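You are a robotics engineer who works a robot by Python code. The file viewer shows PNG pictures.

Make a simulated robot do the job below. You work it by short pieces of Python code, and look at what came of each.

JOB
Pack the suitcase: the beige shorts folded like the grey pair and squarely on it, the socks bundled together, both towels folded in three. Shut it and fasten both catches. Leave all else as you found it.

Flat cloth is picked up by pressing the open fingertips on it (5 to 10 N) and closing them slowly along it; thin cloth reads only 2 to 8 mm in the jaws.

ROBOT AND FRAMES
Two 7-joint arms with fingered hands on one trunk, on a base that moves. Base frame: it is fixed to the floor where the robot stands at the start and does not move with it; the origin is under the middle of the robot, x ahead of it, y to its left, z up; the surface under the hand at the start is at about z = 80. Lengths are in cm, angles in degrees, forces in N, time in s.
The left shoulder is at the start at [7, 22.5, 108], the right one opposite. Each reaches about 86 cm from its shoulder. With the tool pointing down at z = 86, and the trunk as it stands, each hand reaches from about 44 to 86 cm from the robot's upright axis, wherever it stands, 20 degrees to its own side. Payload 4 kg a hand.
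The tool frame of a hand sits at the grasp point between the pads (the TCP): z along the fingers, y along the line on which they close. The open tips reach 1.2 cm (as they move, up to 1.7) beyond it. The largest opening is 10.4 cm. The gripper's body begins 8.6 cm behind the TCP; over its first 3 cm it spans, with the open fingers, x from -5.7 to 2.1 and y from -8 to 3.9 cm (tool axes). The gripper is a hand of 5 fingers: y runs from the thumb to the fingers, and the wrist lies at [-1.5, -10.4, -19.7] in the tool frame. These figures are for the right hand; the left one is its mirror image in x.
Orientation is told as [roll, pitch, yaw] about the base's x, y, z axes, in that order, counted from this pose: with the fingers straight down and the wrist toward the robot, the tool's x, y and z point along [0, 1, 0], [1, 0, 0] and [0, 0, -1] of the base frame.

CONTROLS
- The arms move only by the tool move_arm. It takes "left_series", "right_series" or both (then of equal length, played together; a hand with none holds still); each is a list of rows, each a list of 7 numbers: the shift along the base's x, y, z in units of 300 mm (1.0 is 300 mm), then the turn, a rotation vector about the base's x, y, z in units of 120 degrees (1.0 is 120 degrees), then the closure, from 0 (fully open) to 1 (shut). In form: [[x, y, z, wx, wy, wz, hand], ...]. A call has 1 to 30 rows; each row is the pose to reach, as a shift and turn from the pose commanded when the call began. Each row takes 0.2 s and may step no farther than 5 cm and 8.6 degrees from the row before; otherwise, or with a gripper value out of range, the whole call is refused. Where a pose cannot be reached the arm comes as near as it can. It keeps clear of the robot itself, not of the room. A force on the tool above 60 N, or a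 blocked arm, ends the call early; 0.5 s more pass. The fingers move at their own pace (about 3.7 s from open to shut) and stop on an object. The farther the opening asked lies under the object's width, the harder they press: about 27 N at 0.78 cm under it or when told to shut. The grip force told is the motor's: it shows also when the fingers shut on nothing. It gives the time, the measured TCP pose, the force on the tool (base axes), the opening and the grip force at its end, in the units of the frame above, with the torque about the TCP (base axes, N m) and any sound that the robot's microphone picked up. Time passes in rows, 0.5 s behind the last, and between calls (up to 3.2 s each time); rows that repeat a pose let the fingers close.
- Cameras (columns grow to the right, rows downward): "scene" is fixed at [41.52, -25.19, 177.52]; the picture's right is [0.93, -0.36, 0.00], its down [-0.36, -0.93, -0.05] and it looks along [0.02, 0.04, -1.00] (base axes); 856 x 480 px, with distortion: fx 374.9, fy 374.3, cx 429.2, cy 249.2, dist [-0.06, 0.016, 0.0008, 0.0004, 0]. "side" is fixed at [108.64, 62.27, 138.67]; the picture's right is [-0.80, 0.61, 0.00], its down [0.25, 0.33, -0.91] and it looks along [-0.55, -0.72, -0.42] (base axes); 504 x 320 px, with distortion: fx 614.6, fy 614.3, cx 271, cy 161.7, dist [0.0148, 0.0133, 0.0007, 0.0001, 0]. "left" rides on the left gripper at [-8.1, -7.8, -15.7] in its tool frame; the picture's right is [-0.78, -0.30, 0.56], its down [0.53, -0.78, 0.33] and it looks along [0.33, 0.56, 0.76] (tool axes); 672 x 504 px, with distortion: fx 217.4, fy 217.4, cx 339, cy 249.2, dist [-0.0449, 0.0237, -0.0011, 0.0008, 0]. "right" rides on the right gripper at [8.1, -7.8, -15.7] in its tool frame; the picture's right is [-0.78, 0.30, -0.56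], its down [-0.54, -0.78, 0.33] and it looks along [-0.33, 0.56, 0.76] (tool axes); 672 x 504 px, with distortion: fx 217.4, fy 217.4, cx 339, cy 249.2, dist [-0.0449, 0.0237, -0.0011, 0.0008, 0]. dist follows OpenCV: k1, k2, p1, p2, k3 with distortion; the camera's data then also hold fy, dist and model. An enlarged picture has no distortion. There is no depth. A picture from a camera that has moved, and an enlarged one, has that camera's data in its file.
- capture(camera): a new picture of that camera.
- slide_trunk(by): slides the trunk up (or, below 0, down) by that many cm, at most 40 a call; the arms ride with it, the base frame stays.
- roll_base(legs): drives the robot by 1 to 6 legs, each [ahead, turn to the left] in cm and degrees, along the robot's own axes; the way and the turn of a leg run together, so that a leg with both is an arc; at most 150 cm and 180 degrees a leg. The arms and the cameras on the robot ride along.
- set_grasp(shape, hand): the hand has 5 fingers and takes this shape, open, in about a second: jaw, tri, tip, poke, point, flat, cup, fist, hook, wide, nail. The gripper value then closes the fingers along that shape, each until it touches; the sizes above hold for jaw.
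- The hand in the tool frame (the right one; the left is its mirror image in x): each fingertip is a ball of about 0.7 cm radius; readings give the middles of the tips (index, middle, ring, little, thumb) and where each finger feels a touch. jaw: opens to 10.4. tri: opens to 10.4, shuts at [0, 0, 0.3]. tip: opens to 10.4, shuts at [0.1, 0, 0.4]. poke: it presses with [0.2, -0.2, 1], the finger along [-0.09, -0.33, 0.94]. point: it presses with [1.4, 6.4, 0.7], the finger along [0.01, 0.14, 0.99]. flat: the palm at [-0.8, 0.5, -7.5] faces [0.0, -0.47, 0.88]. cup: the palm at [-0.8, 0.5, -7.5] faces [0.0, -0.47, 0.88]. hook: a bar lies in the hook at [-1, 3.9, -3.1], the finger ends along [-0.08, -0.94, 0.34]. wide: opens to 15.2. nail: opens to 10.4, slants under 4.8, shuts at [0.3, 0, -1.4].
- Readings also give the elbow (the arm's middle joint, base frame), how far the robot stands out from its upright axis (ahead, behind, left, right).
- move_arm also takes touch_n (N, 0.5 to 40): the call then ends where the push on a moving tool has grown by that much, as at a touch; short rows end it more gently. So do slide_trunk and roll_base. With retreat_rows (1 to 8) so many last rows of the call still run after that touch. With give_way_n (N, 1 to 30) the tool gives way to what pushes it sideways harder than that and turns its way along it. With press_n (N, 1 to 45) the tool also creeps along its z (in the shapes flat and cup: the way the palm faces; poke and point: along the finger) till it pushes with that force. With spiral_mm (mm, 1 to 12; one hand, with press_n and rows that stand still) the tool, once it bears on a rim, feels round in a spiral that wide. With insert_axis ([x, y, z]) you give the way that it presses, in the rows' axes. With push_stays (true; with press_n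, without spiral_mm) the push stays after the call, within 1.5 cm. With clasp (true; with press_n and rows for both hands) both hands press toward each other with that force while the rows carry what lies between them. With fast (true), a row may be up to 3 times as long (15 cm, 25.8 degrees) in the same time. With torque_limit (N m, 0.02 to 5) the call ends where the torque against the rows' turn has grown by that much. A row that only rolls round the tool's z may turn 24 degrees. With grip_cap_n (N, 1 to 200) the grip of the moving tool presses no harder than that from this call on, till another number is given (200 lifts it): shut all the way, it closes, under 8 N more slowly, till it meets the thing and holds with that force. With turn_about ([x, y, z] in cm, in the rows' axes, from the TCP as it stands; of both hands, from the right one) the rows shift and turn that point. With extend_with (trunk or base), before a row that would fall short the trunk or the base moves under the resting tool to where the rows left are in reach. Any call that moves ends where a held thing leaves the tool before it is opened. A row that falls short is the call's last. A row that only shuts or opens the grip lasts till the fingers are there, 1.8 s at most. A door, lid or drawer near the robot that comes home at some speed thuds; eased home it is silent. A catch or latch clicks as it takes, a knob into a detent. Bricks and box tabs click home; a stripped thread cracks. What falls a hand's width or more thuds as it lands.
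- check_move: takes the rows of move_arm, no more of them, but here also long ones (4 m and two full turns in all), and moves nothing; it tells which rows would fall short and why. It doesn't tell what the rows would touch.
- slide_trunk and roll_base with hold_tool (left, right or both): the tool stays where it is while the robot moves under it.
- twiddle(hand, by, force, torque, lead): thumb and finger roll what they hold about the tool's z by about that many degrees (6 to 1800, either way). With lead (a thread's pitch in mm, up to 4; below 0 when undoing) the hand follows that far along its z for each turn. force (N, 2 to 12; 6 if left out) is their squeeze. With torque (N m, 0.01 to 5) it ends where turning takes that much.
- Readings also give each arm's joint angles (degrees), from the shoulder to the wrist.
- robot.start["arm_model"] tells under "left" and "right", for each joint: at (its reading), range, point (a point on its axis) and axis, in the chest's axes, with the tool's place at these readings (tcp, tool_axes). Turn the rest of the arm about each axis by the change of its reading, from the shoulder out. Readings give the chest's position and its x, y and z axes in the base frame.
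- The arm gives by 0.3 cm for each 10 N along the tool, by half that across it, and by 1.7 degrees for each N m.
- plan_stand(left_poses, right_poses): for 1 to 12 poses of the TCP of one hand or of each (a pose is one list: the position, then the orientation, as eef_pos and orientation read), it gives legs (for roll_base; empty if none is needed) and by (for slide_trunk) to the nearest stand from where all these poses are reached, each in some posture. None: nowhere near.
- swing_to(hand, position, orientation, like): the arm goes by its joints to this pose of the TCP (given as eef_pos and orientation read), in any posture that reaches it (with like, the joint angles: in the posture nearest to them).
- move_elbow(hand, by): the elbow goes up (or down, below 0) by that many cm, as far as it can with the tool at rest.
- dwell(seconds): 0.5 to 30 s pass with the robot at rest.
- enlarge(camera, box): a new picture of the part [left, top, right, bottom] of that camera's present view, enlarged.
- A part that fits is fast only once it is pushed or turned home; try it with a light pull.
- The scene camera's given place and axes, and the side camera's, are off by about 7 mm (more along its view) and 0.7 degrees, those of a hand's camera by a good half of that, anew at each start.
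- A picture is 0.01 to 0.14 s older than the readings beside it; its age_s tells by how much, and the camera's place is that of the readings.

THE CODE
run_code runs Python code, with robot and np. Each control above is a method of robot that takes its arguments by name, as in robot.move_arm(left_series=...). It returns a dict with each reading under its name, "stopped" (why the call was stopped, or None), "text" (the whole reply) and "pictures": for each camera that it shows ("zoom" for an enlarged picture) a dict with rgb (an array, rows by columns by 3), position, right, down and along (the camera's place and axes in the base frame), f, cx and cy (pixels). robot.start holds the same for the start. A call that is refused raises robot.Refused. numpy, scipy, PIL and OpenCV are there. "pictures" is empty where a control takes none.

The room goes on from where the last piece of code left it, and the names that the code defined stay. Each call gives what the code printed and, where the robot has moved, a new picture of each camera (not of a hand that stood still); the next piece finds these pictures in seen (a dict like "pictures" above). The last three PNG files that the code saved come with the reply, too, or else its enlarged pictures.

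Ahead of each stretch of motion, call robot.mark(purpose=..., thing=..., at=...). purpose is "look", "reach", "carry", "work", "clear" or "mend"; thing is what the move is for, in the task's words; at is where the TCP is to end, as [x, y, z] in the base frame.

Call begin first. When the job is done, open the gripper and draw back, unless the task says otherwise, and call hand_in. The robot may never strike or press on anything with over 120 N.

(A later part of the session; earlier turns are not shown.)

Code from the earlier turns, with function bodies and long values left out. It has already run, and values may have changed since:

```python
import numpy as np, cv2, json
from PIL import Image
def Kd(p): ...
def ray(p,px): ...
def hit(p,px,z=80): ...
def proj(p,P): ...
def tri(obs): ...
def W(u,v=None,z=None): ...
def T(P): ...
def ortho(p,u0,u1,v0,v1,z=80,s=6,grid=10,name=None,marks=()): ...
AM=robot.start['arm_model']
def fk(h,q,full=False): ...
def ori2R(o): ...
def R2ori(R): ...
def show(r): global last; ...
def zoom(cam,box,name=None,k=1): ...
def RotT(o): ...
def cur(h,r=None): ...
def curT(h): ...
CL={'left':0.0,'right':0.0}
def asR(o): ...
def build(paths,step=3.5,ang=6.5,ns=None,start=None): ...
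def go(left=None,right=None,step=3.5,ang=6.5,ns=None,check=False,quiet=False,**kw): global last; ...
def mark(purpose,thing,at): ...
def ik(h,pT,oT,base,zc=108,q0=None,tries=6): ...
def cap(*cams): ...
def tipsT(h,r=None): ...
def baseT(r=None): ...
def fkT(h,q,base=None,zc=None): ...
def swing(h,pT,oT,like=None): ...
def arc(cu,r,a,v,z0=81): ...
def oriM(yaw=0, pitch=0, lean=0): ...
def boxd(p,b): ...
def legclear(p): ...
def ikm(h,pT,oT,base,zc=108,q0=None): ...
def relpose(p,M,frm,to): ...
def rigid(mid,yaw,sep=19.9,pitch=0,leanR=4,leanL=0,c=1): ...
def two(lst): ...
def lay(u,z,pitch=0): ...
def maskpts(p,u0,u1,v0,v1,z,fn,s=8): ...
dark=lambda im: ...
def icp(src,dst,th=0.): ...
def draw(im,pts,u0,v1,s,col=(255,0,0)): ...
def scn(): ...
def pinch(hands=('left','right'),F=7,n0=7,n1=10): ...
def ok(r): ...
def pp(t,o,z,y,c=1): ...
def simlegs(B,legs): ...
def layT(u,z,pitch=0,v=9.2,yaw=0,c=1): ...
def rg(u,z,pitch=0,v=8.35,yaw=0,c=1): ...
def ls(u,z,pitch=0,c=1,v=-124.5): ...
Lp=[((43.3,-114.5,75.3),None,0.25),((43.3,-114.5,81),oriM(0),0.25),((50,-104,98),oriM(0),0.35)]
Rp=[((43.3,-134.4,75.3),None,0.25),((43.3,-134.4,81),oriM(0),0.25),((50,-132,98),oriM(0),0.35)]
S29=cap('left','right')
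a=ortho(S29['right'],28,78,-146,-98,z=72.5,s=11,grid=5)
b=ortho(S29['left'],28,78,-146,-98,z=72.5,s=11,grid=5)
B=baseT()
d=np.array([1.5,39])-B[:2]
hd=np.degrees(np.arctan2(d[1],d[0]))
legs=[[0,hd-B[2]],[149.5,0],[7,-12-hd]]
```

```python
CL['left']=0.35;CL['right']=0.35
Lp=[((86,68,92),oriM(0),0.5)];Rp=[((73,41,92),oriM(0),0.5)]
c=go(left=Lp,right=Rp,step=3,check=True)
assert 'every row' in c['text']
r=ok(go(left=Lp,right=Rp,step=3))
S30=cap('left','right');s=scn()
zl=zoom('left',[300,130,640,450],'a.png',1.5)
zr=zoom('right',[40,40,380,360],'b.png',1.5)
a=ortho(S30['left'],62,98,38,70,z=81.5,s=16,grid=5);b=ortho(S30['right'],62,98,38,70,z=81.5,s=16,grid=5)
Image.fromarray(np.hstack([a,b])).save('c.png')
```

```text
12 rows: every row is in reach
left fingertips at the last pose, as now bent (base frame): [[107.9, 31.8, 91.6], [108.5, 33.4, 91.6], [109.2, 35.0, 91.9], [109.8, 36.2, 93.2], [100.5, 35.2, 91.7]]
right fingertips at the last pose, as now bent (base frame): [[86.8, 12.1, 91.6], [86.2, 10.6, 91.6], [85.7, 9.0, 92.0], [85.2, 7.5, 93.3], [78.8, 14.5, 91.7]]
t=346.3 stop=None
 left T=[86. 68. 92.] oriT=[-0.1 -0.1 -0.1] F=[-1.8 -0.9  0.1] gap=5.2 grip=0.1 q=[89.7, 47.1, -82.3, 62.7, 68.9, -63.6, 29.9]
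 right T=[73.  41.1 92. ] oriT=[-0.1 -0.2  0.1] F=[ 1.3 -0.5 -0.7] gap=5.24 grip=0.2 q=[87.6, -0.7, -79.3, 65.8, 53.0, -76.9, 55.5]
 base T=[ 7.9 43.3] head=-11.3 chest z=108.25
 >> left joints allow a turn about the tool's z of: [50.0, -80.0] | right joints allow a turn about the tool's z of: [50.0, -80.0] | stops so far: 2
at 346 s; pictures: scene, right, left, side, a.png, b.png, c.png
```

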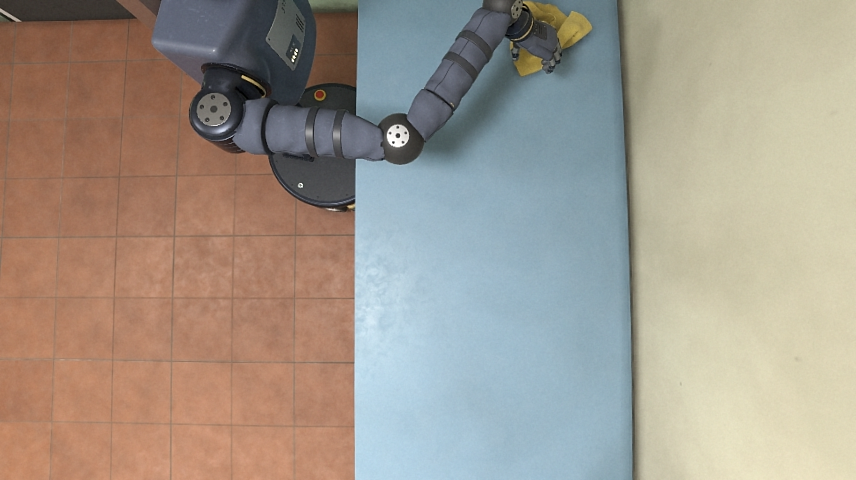

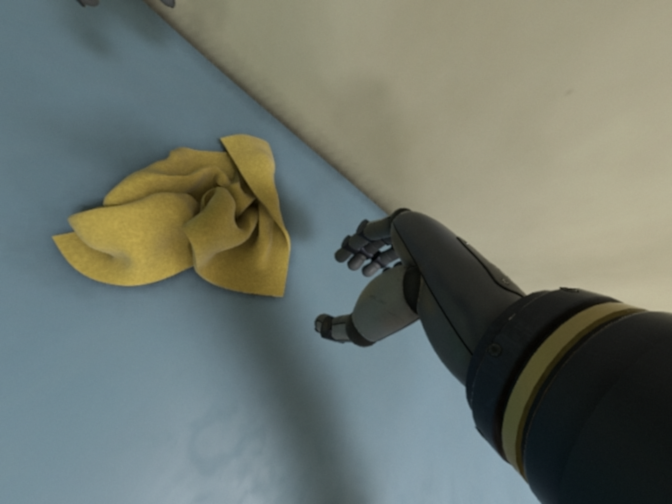

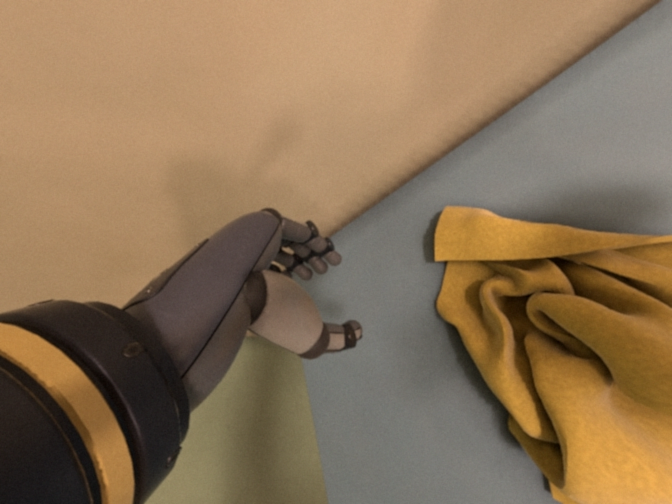

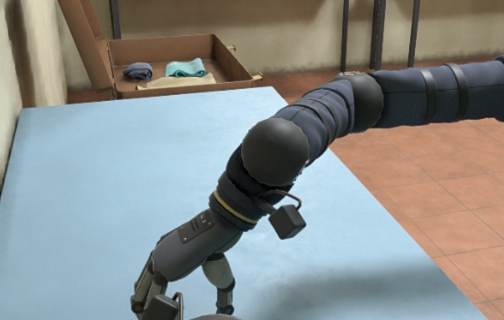

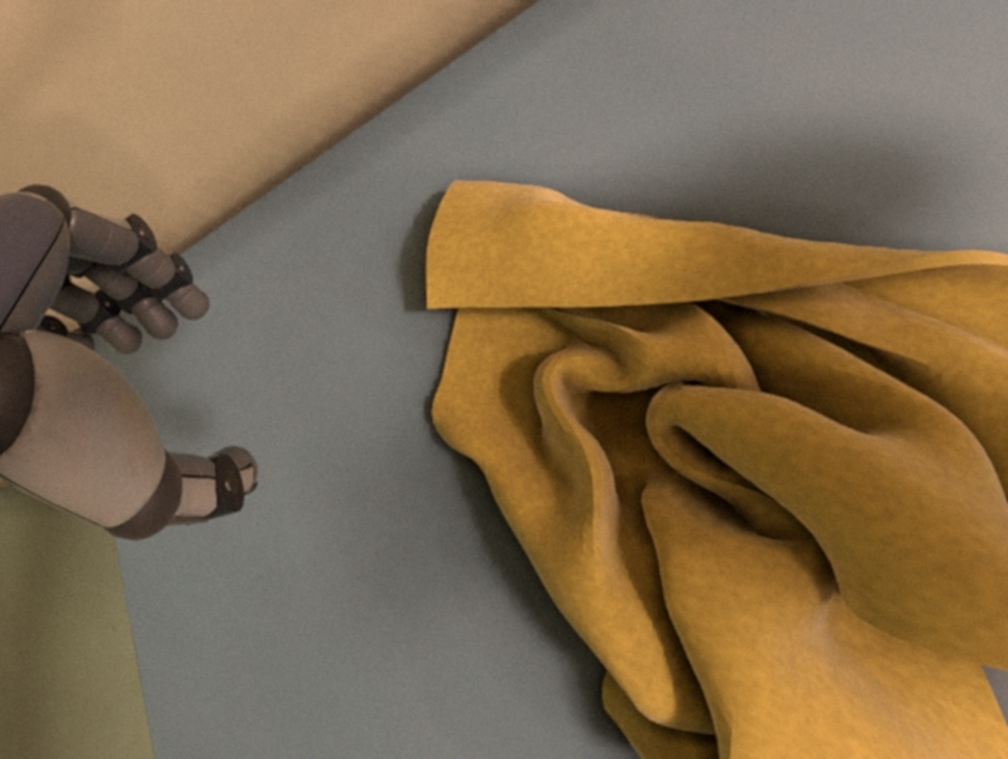

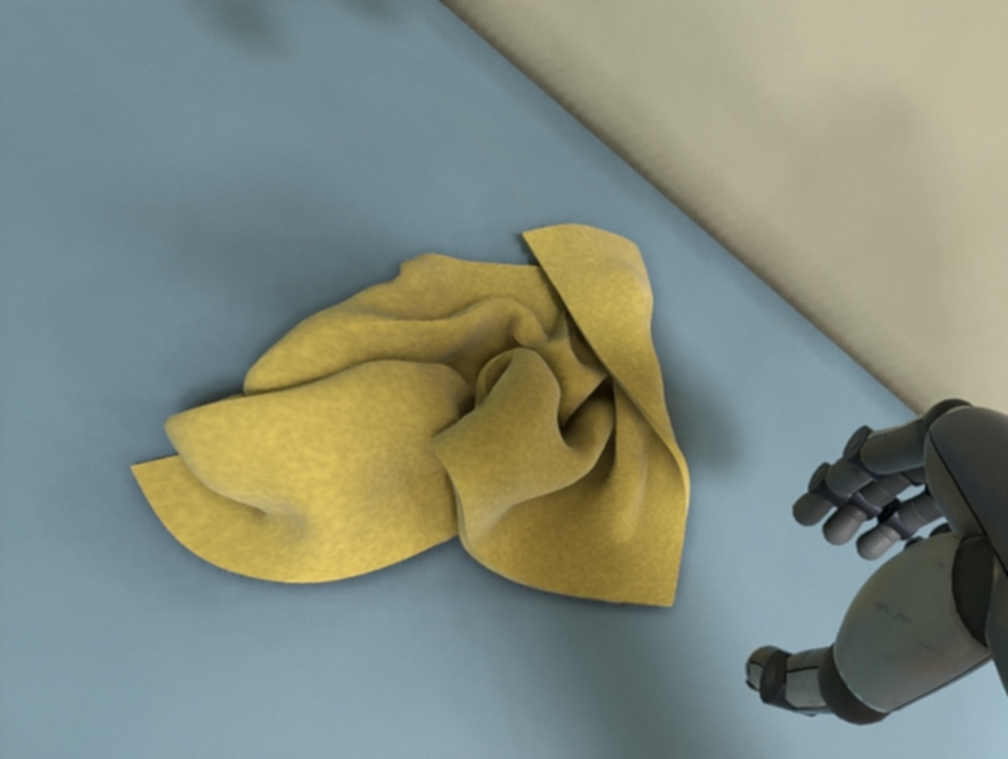

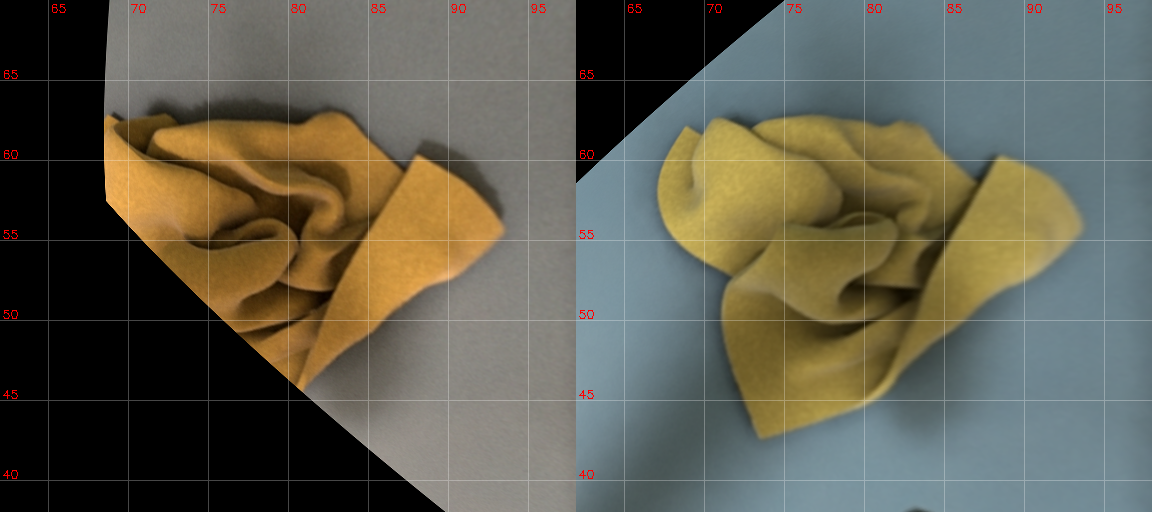

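```python
X,e=tri([(zl,(427/1.5,308/1.5)),(zr,(521/1.5,232/1.5))]);print('C2',T(X).round(1),e)
X,e=tri([(zr,(674/1.5,606/1.5)),(s,(521,76.5))]);print('C1',T(X).round(1),e)
mark('reach','yellow towel',(74.5,44.6,81.5))
Lp=[((80,56,92),oriM(25),0.49),((74.5,44.8,87),oriM(56,-1),0.49),((74.5,44.7,83),oriM(56,-1),0.49)]
Rp=[((66,22,95),oriM(0),0.3),((62,5,97),oriM(0),0.3),((62,3,97),oriM(0),0.3)]
c=go(left=Lp,right=Rp,step=3,ns=[0,0,3],check=True)
assert 'every row' in c['text']
r=ok(go(left=Lp,right=Rp,step=3,ns=[0,0,3]))
S31=cap('left');ortho(S31['left'],64,88,36,58,z=80.7,s=24,grid=2,marks=tipsT('left'),name='a.png')
zl=zoom('left',[230,150,470,390],'b.png',1.2)
```

```text
C2 [87.9 60.2 81.9] [0.15, 0.15]
C1 [73.6 42.3 81. ] [0.09, 0.09]
16 rows: every row is in reach
left fingertips at the last pose, as now bent (base frame): [[88.5, 17.4, 82.6], [87.5, 18.7, 82.6], [86.6, 20.1, 82.9], [85.9, 21.4, 84.2], [82.7, 13.9, 82.6]]
right fingertips at the last pose, as now bent (base frame): [[62.4, -19.4, 96.6], [61.8, -21.0, 96.6], [61.4, -22.5, 97.0], [61.0, -24.1, 98.2], [56.0, -17.6, 96.7]]
t=350.1 stop=None
 left T=[74.5 44.7 83. ] oriT=[ 0.1 -0.9 56.2] F=[-1.1 -0.5  1.1] gap=5.2 grip=0.0 q=[84.0, 13.8, -90.1, 66.4, 52.0, -105.1, 116.9]
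 right T=[62.   2.9 96.9] oriT=[-0.1  0.1  0.1] F=[ 0.4  0.9 -0.1] gap=7.6 grip=0.0 q=[86.1, 56.8, -69.5, 95.2, 73.2, -74.1, 26.2]
 base T=[ 7.9 43.3] head=-11.3 chest z=108.09
 >> left joints allow a turn about the tool's z of: [180.0, -40.0] | right joints allow a turn about the tool's z of: [150.0, -110.0] | stops so far: 2
at 350 s; pictures: scene, right, left, side, a.png, b.png
```

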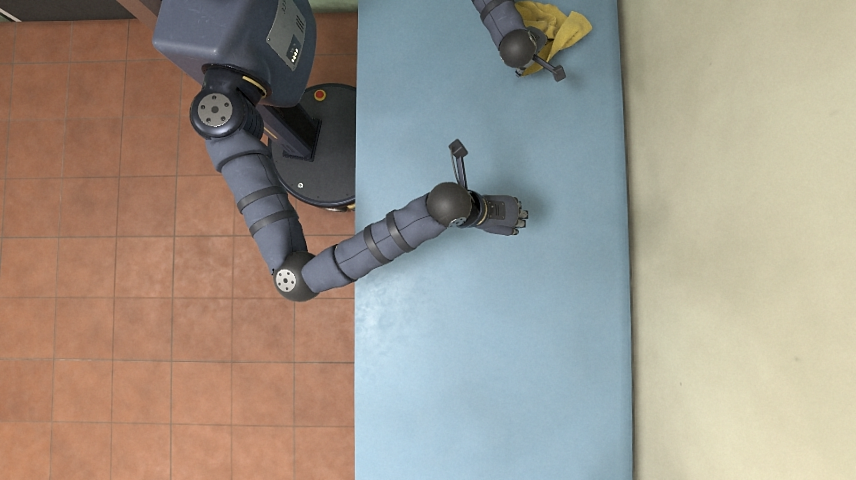

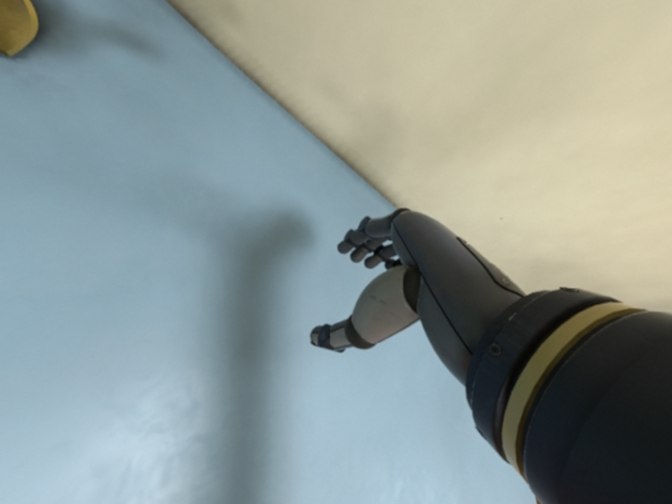

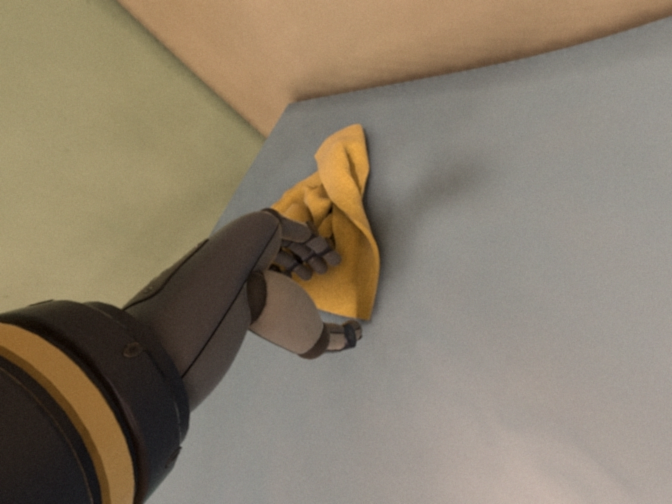

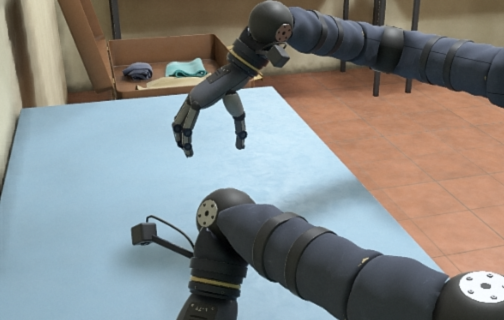

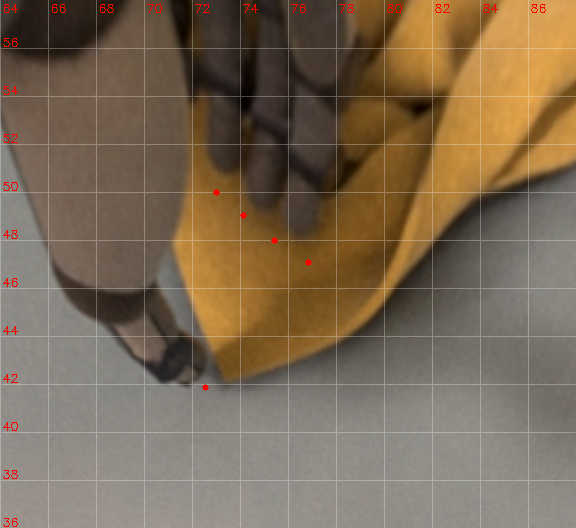

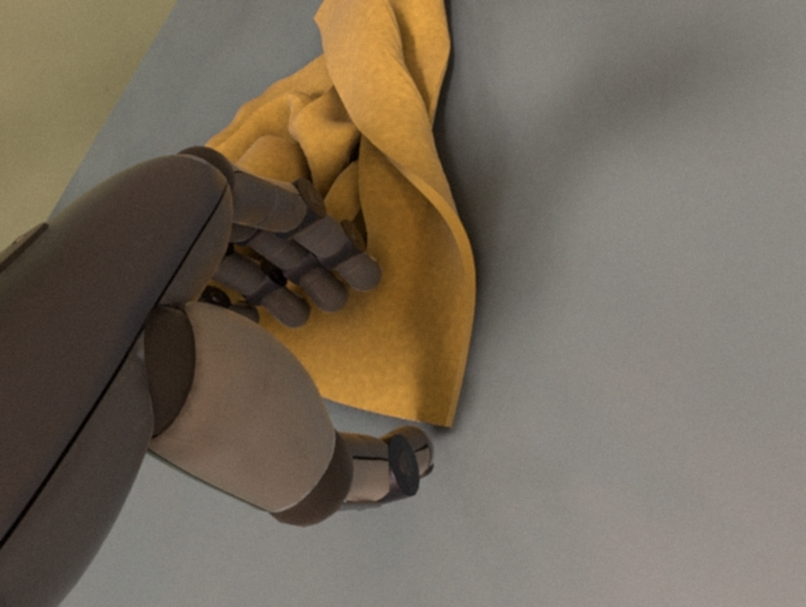

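```python
r=ok(go(left=[((74.65,44.1,82.4),oriM(56,-2),0.49)],ns=[2]))
r=ok(go(left=[(None,None,None),(None,None,1.0),(None,None,1.0)],ns=[7,12,2],press_n=7,grip_cap_n=18))
zl=zoom('left',[250,170,450,370],'a.png',1.2)
mark('work','yellow towel',(60,30,122))
r=ok(go(left=[((74.5,44,88),oriM(56),1)],step=1.3))
zl=zoom('left',[250,170,450,370],'b.png',1.2)
```

```text
t=350.8 stop=None
 left T=[74.7 44.1 82.4] oriT=[ 0.  -2.1 55.8] F=[-0.7 -0.6  0.4] gap=5.2 grip=0.0 q=[83.6, 12.4, -90.8, 65.0, 50.9, -104.6, 116.9]
 right T=[62.1  2.9 96.9] oriT=[-0.1  0.1  0.1] F=[ 0.7  0.1 -0.2] gap=7.6 grip=0.1 q=[86.1, 56.8, -69.5, 95.2, 73.1, -74.1, 26.3]
 base T=[ 7.9 43.3] head=-11.3 chest z=108.08
 >> left joints allow a turn about the tool's z of: [180.0, -40.0] | stops so far: 2
t=356.2 stop=None
 left T=[74.7 44.2 81.3] oriT=[-0.2 -2.3 55.9] F=[-1.6 -0.1  7.5] gap=1.6 grip=18.0 q=[82.4, 12.2, -91.0, 64.5, 49.9, -103.7, 117.3]
 right T=[62.  3. 97.] oriT=[-0.1  0.1  0.1] F=[-0.  -0.5 -0.4] gap=7.6 grip=0.0 q=[86.1, 56.8, -69.5, 95.2, 73.1, -74.1, 26.3]
 base T=[ 7.9 43.3] head=-11.3 chest z=108.09
 >> left joints allow a turn about the tool's z of: [180.0, -40.0] | stops so far: 2
t=357.9 stop=None
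 left T=[74.5 43.9 87.8] oriT=[-0.   0.1 55.9] F=[ 0.1 -0.4  0.2] gap=1.4 grip=17.7 q=[87.2, 13.3, -86.1, 66.3, 53.0, -109.1, 113.9]
 right T=[62.   2.9 96.9] oriT=[-0.1  0.1  0.1] F=[ 0.7 -0.6 -0.2] gap=7.6 grip=0.0 q=[86.1, 56.7, -69.5, 95.2, 73.1, -74.1, 26.3]
 base T=[ 7.9 43.3] head=-11.3 chest z=108.08
 >> left joints allow a turn about the tool's z of: [180.0, -40.0] | stops so far: 2
at 358 s; pictures: scene, left, side, a.png, b.png
```

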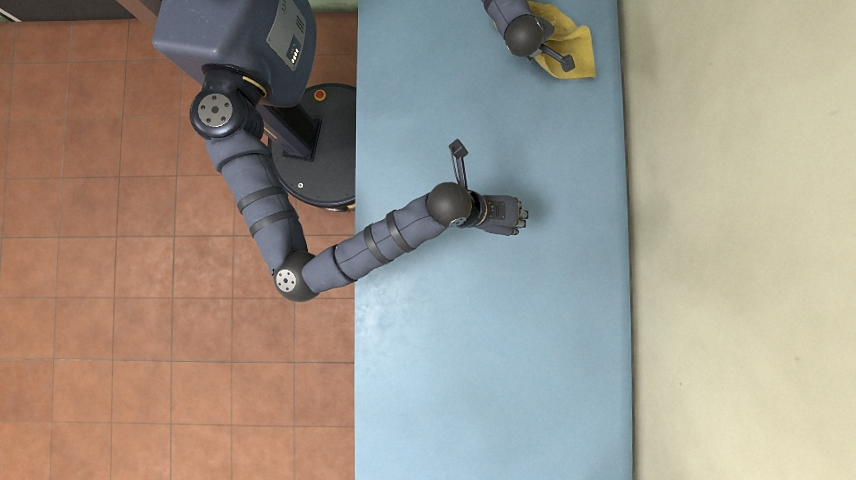

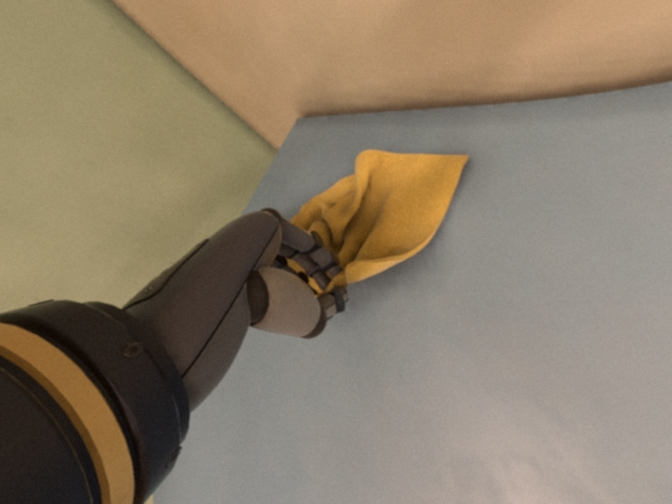

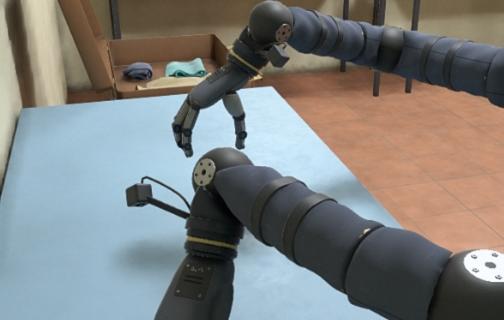

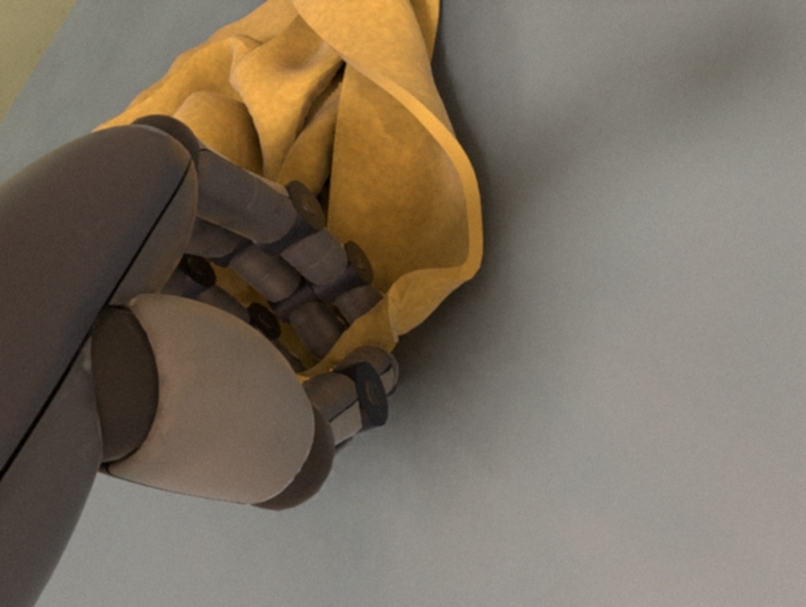

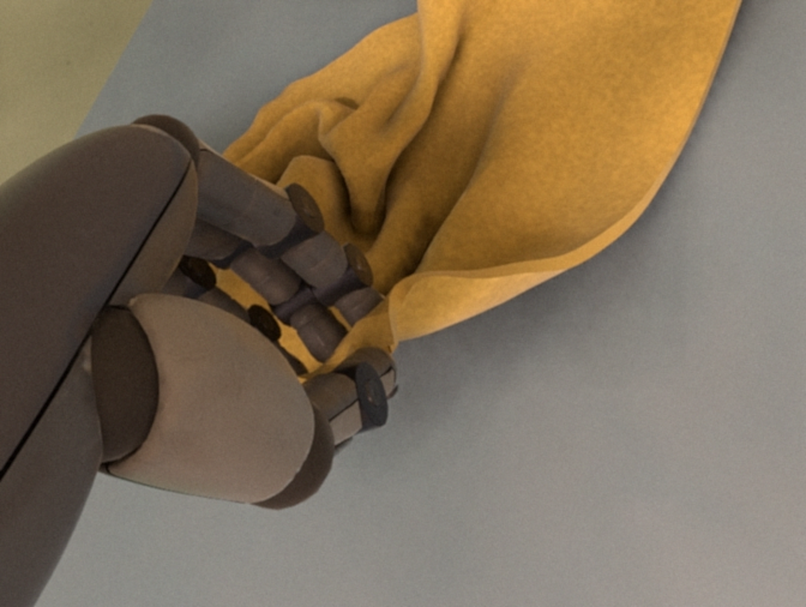

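```python
mark('work','yellow towel',(53,50,86))
Lp=[((68,45,86.5),oriM(42),1),((53,50,86),oriM(12),1)]
c=go(left=Lp,step=1.8,check=True)
assert 'every row' in c['text']
r=ok(go(left=Lp,step=1.8))
s=scn();S32=cap('left','right')
a=ortho(s,45,100,22,70,z=80.7,s=10,grid=5);b=ortho(S32['left'],45,100,22,70,z=80.7,s=10,grid=5)
Image.fromarray(np.hstack([a,b])).save('a.png')
```

```text
13 rows: every row is in reach
left fingertips at the last pose, as now bent (base frame): [[68.5, 27.6, 85.6], [68.8, 29.3, 85.7], [68.6, 30.9, 86.0], [69.0, 32.5, 87.2], [66.8, 28.4, 86.0]]
t=361.1 stop=None
 left T=[52.9 50.1 86. ] oriT=[ 0.1  0.2 12.2] F=[-0.3 -0.9  0.4] gap=0.88 grip=18.2 q=[92.0, 43.0, -97.0, 136.1, 53.8, -101.5, 114.7]
 right T=[62.   3.  96.9] oriT=[-0.1  0.1  0.1] F=[ 1.7  0.4 -0.4] gap=7.6 grip=0.0 q=[85.9, 56.6, -69.0, 95.1, 73.1, -74.5, 26.1]
 base T=[ 7.9 43.3] head=-11.3 chest z=107.96
 >> left joints allow a turn about the tool's z of: [270.0, -60.0] | stops so far: 2
at 361 s; pictures: scene, left, side, a.png
```

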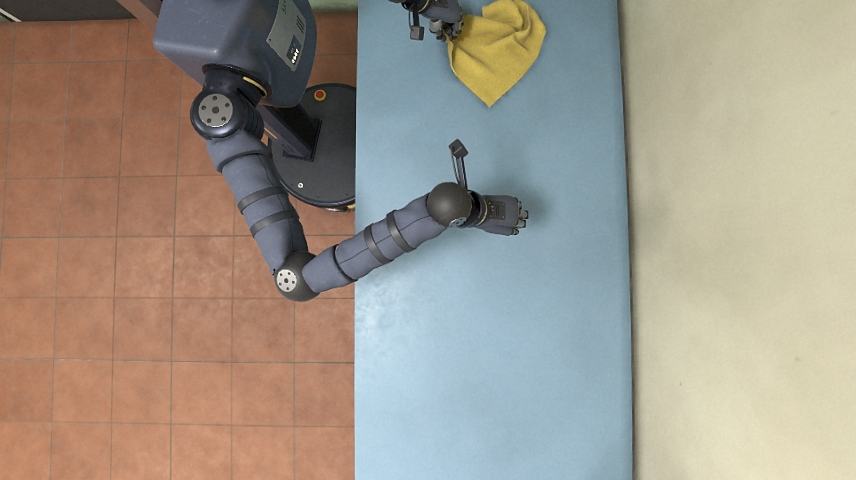

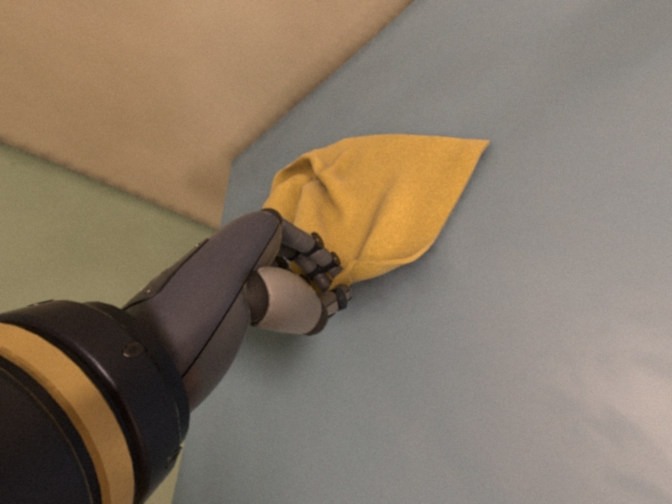

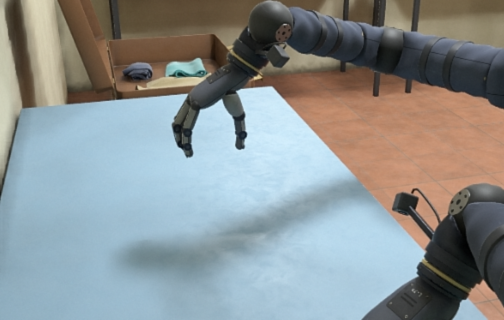

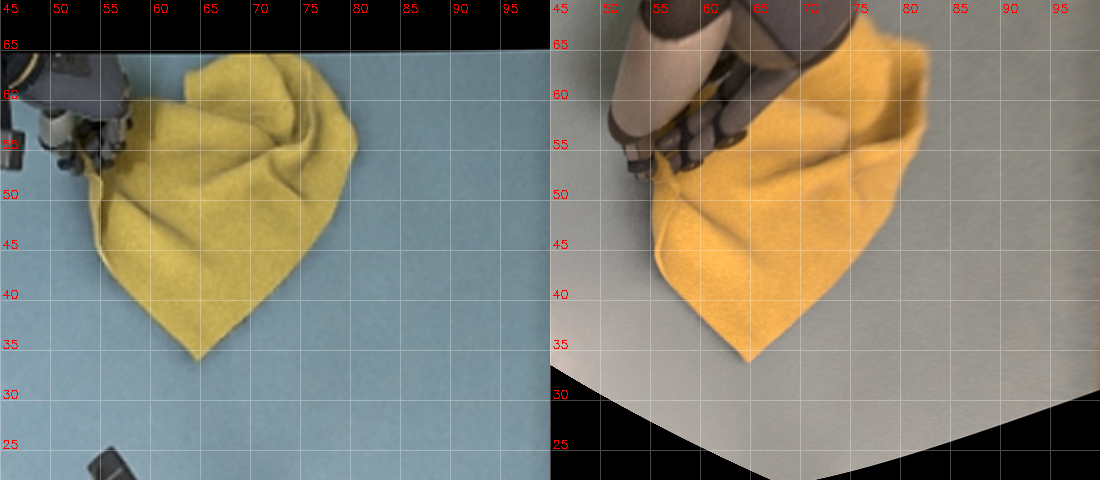

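```python
mark('reach','yellow towel',(65.3,35.8,81.4))
Rp=[((65,33,88),oriM(72,-2),0.49),((65.3,35.8,84.5),oriM(80,-2),0.49),((65.3,35.8,82.4),oriM(80,-2),0.49)]
c=go(right=Rp,step=3,ns=[0,2,2],check=True)
assert 'every row' in c['text']
r=ok(go(right=Rp,step=3,ns=[0,2,2]))
S33=cap('right');ortho(S33['right'],55,77,26,48,z=80.5,s=24,grid=2,marks=tipsT('right'),name='a.png')
```

```text
16 rows: every row is in reach
right fingertips at the last pose, as now bent (base frame): [[75.4, 14.9, 82.2], [76.8, 14.1, 82.2], [78.2, 13.2, 82.6], [79.7, 12.5, 84.0], [71.4, 7.0, 82.0]]
t=365.2 stop=None
 left T=[53.  50.1 86. ] oriT=[ 0.1  0.3 12.3] F=[-1.  -0.6  0.4] gap=0.88 grip=18.1 q=[91.7, 43.0, -97.3, 135.8, 53.5, -101.4, 114.8]
 right T=[65.3 35.9 82.5] oriT=[ 0.4 -1.9 79.9] F=[ 0.2  0.4 -0.8] gap=5.32 grip=0.2 q=[72.5, 15.0, -70.8, 68.2, 96.0, -68.3, -45.8]
 base T=[ 7.9 43.3] head=-11.3 chest z=108.17
 >> right joints allow a turn about the tool's z of: [190.0, -50.0] | stops so far: 2
at 365 s; pictures: scene, right, side, a.png
```

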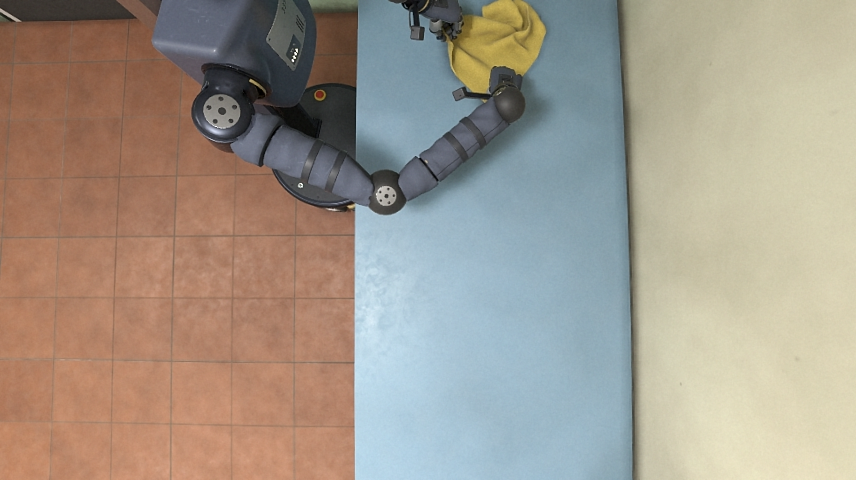

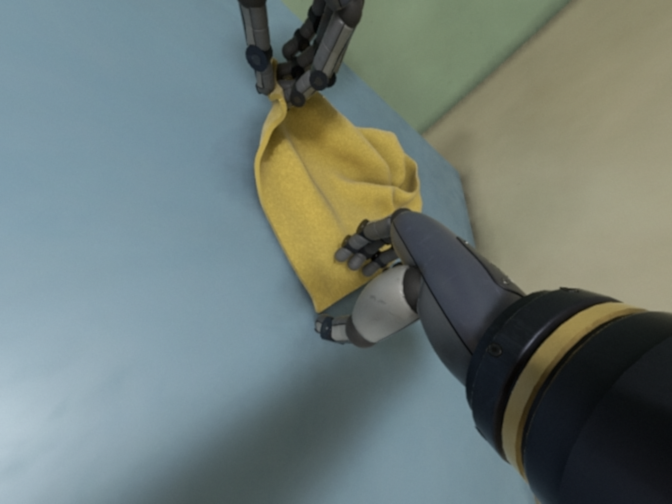

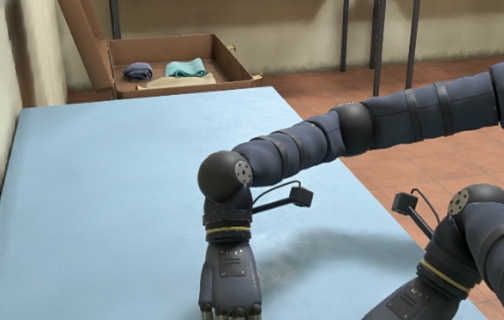

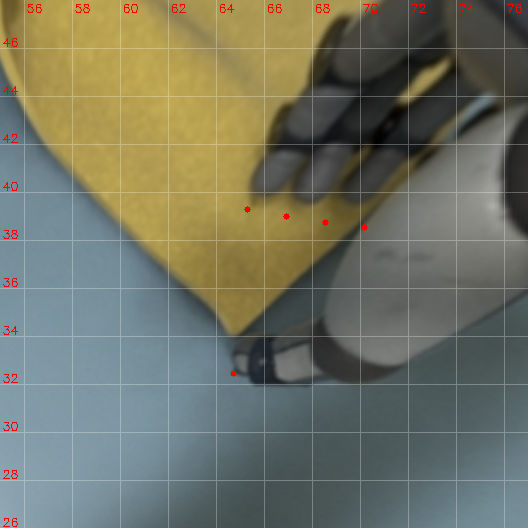

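```python
import inspect
print(baseT(), curT('left'), curT('right'), CL)
p=scn()
ortho(p,25,105,-20,90,80.3,8,10,'o1.png')
```

```text
(np.float64(7.922194194697865), np.float64(43.27561598800755), np.float64(-11.3)) (array([53.01920947, 50.05005422, 85.97      ]), array([ 0.1,  0.3, 12.3])) (array([65.28630309, 35.85578375, 82.48      ]), array([ 0.4, -1.9, 79.9])) {'left': 1.0, 'right': 0.49}
at 365 s; pictures: o1.png
```

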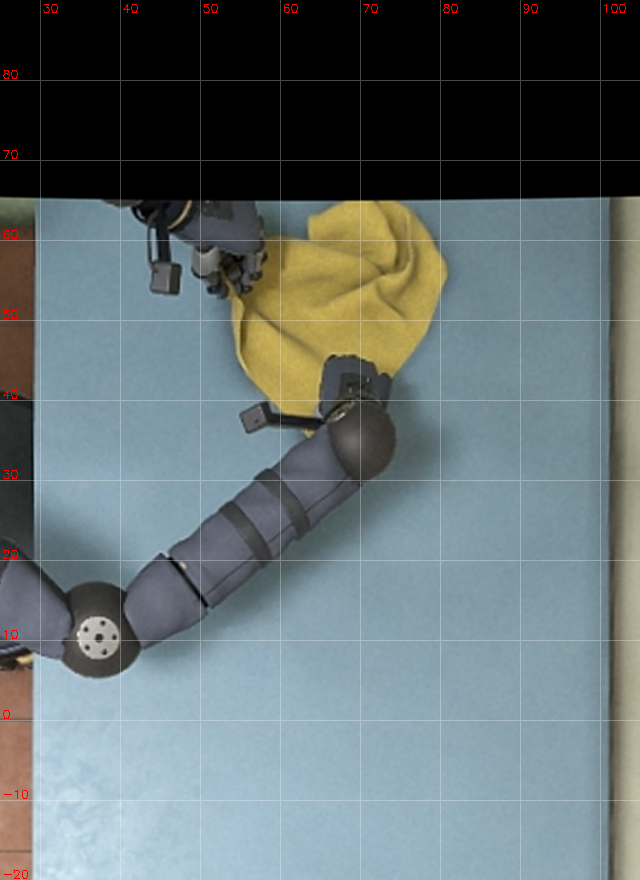

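```python
mark('reach','yellow towel, second corner',(65.3,35.9,81.3))
ok(go(right=[(None,None,None),(None,None,1.0),(None,None,1.0)],ns=[7,12,2],press_n=7,grip_cap_n=18))
print(tipsT('right'))
```

```text
t=371.2 stop=None
 left T=[53. 50. 86.] oriT=[ 0.1  0.2 12.3] F=[-0.5 -1.8  0.7] gap=0.88 grip=17.8 q=[91.7, 42.9, -97.3, 135.8, 53.4, -101.3, 114.8]
 right T=[65.3 36.  81.2] oriT=[ 0.1 -2.2 79.9] F=[0.7 1.  7.2] gap=1.32 grip=18.1 q=[71.0, 14.8, -70.7, 67.7, 95.3, -67.2, -46.9]
 base T=[ 7.9 43.3] head=-11.3 chest z=108.17
 >> right joints allow a turn about the tool's z of: [180.0, -50.0] | stops so far: 2
[[64.96571675 37.3914734  80.92117154]
 [66.57292552 37.11740836 81.1289414 ]
 [68.09091788 36.513356   81.34369696]
 [69.6343473  36.38459224 82.54741849]
 [65.18039395 35.74062397 81.34966874]]
at 371 s; pictures: scene, right, side
```

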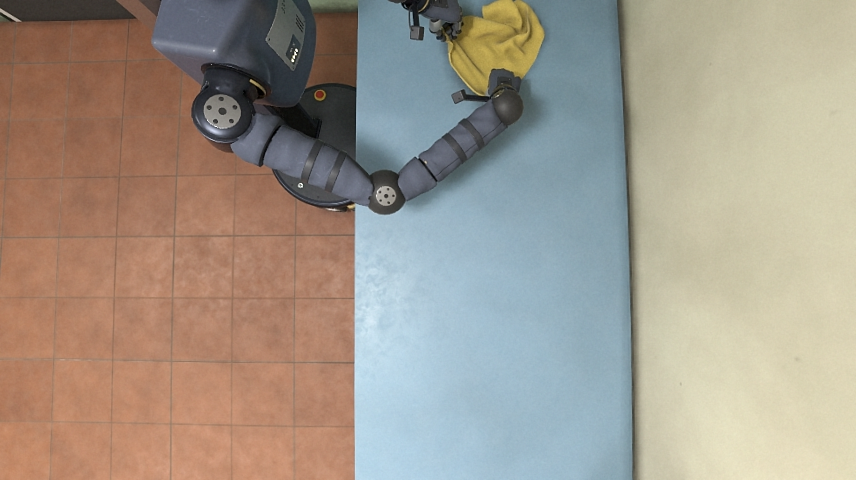

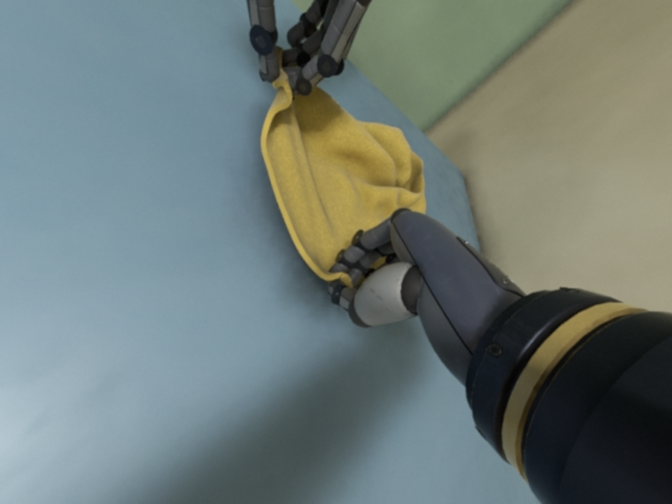

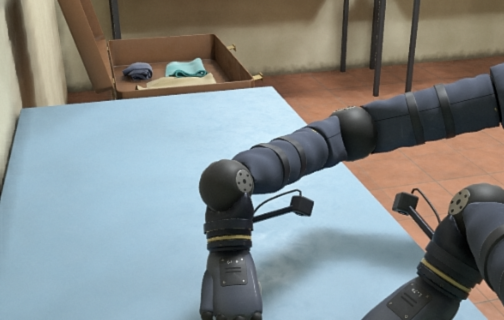

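```python
B=tuple(float(x) for x in baseT())
def loc(d,s,z):
    a=np.radians(B[2]);return np.array([B[0]+d*np.cos(a)-s*np.sin(a),B[1]+d*np.sin(a)+s*np.cos(a),z])
def rl(d,z,pitch=0,s=0,c=1,sep=19.9): return rigid(loc(d,s,z),B[2],sep=sep,pitch=pitch,c=c,leanL=-2,leanR=2.3)
for zc in (108,116,122):
    print('zc',zc)
    for d,z in [(58,124),(62,122),(76,108),(78,122),(62,95),(48,83)]:
        out=[]
        for pit in (0,-10,-20,-30,-40):
            L,Rr=rl(d,z,pit)
            out.append((pit,ikm('left',L[0],L[1],B,zc)[0],ikm('right',Rr[0],Rr[1],B,zc)[0]))
        print(d,z,out)
print(AM['right']['range'])
```

```text
zc 108
58 124 [(0, 17.2, 17.5), (-10, 24.0, 22.1), (-20, 24.1, 21.0), (-30, 20.0, 20.1), (-40, 24.1, 24.5)]
62 122 [(0, 15.4, 15.0), (-10, 19.2, 19.4), (-20, 24.1, 22.6), (-30, 24.1, 24.2), (-40, 25.5, 25.8)]
76 108 [(0, 27.1, 27.3), (-10, 36.2, 36.3), (-20, 41.8, 42.0), (-30, 45.7, 45.9), (-40, 48.0, 48.4)]
78 122 [(0, -4.0, -3.9), (-10, -1.4, -1.4), (-20, 27.5, 27.7), (-30, 35.8, 36.0), (-40, 40.8, 41.0)]
62 95 [(0, 25.0, 25.0), (-10, 28.1, 28.4), (-20, 31.0, 31.3), (-30, 28.6, 28.5), (-40, 25.5, 25.5)]
48 83 [(0, 18.1, 18.0), (-10, 12.8, 12.8), (-20, 9.4, 9.3), (-30, 8.1, 8.0), (-40, 9.1, 9.0)]
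zc 116
58 124 [(0, 18.1, 19.2), (-10, 24.2, 24.1), (-20, 20.4, 20.6), (-30, 21.4, 21.3), (-40, 24.2, 24.5)]
62 122 [(0, 24.1, 21.8), (-10, 22.5, 24.3), (-20, 24.7, 24.7), (-30, 24.9, 24.9), (-40, 26.8, 27.1)]
76 108 [(0, 33.0, 33.1), (-10, 39.7, 39.9), (-20, 44.4, 44.5), (-30, 47.5, 47.6), (-40, 49.3, 49.5)]
78 122 [(0, -1.7, -1.6), (-10, 26.5, 26.7), (-20, 35.6, 35.8), (-30, 41.0, 41.2), (-40, 44.6, 44.7)]
62 95 [(0, 31.5, 31.7), (-10, 34.8, 34.9), (-20, 34.7, 34.6), (-30, 31.0, 31.0), (-40, 29.6, 29.6)]
48 83 [(0, 22.8, 22.7), (-10, 18.8, 18.7), (-20, 16.9, 16.9), (-30, 17.3, 17.3), (-40, 20.0, 20.0)]
zc 122
58 124 [(0, 21.0, 22.3), (-10, 24.4, 24.4), (-20, 24.4, 24.5), (-30, 24.4, 24.5), (-40, 20.2, 20.1)]
62 122 [(0, 24.4, 23.1), (-10, 24.6, 24.6), (-20, 24.8, 24.9), (-30, 26.1, 26.5), (-40, 26.9, 26.9)]
76 108 [(0, 35.0, 35.2), (-10, 41.2, 41.3), (-20, 45.3, 45.4), (-30, 47.9, 48.0), (-40, 49.3, 49.4)]
78 122 [(0, 6.3, 6.4), (-10, 32.4, 32.5), (-20, 39.1, 39.2), (-30, 43.5, 43.6), (-40, 46.0, 46.1)]
62 95 [(0, 37.6, 38.6), (-10, 41.8, 41.7), (-20, 37.8, 37.7), (-30, 35.2, 35.2), (-40, 35.0, 35.0)]
48 83 [(0, 28.6, 28.6), (-10, 25.6, 25.6), (-20, 24.8, 24.8), (-30, 26.3, 26.3), (-40, 30.0, 30.0)]
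[[-66.0, 170.0], [-23.0, 147.0], [-147.0, 147.0], [2.0, 144.0], [-164.0, 164.0], [-115.0, 115.0], [-172.0, 172.0]]
at 371 s; pictures: none, as the robot has not moved
```

```python
L0=curT('left')[0];R0p=curT('right')[0]
w1=((np.array([53.5,49.8,89.]),oriM(11,0,0),1),(np.array([65.0,35.2,87.]),oriM(76,-2,0),1))
mid=np.array([60.5,38.0,101.]);a=np.radians(16);dd=np.array([-np.sin(a),np.cos(a),0])*19.9/2
w2=((mid+dd,oriM(1,-5,-1),1),(mid-dd,oriM(33,-5,1),1))
w3=rl(58,114,-15)
kw=two([w1,w2,w3])
c=go(check=True,**kw)
if 'every row' in c['text']:
    mark('work','yellow towel, lift by two corners',loc(58,0,114))
    ok(go(ns=[3,8,8],**kw))
```

```text
16 rows: every row is in reach
left fingertips at the last pose, as now bent (base frame): [[78.1, 14.4, 114.0], [78.8, 16.0, 113.9], [79.2, 17.7, 114.1], [79.9, 19.2, 115.3], [76.7, 15.6, 113.9]]
right fingertips at the last pose, as now bent (base frame): [[68.0, -1.4, 113.6], [67.1, -2.9, 113.6], [66.0, -4.1, 113.7], [65.1, -5.3, 114.8], [66.4, -1.1, 113.6]]
t=375.5 stop=None
 left T=[ 66.8  41.6 114.1] oriT=[ -2.1 -15.1 -11.5] F=[-1.3 -4.4 -0.5] gap=0.88 grip=18.2 q=[114.0, 34.5, -80.2, 101.8, 66.9, -86.6, 66.8]
 right T=[ 62.8  22.1 113.6] oriT=[  2.7 -14.5 -11.6] F=[ 1.2  2.3 -0.1] gap=0.92 grip=18.1 q=[103.9, 32.8, -67.6, 102.2, 60.6, -94.3, 63.4]
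 base T=[ 7.9 43.3] head=-11.3 chest z=108.21
 >> left joints allow a turn about the tool's z of: [140.0, -130.0] | right joints allow a turn about the tool's z of: [130.0, -140.0] | stops so far: 2
at 376 s; pictures: scene, right, left, side
```

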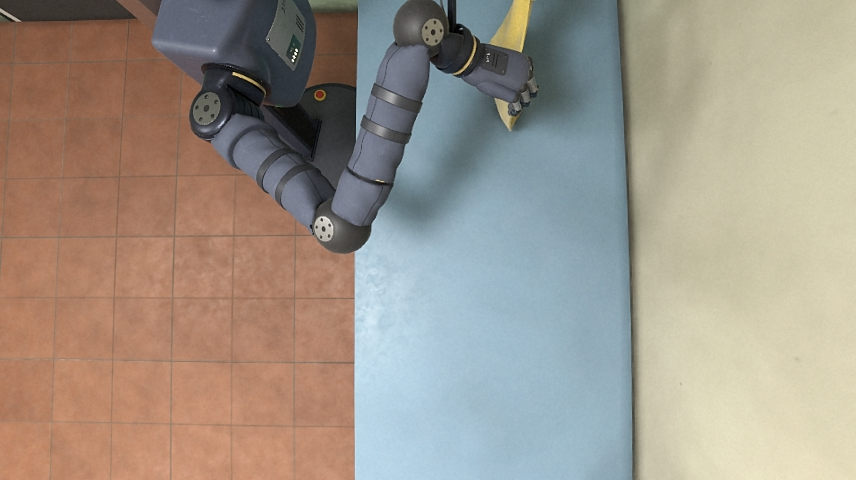

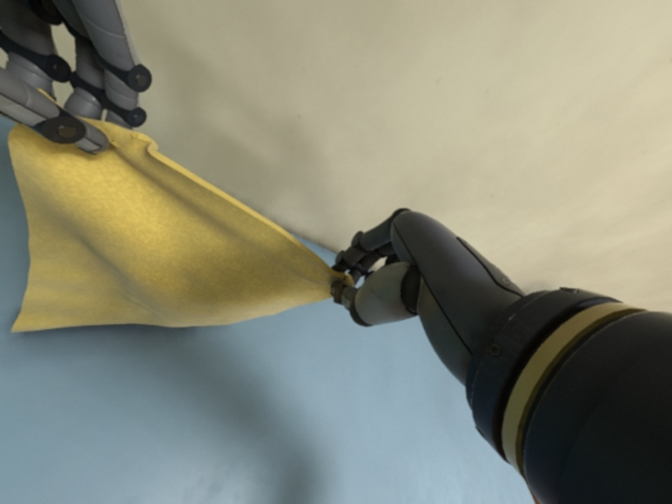

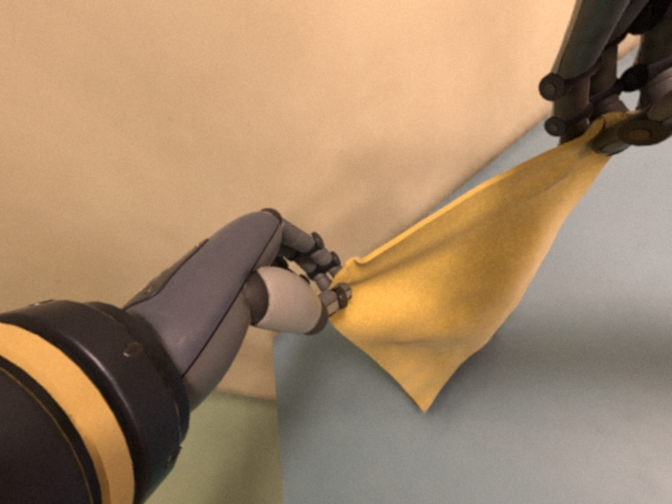

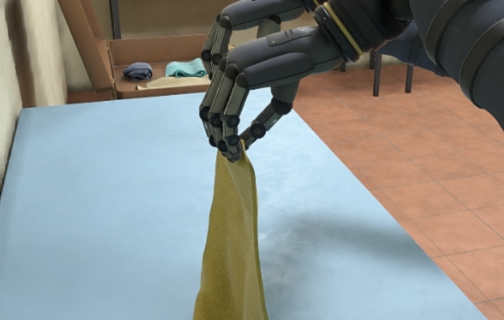

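```python
P=cap('left','right','side');P['scene']=scn()
for c in ('left','right'):
    Image.fromarray(P[c]['rgb']).resize((1344,1008),Image.LANCZOS).save('p_%s.png'%c)
z=zoom('scene',[440,0,600,150],'p_s.png')
```

```text
at 377 s; pictures: p_left.png, p_right.png, p_s.png
```

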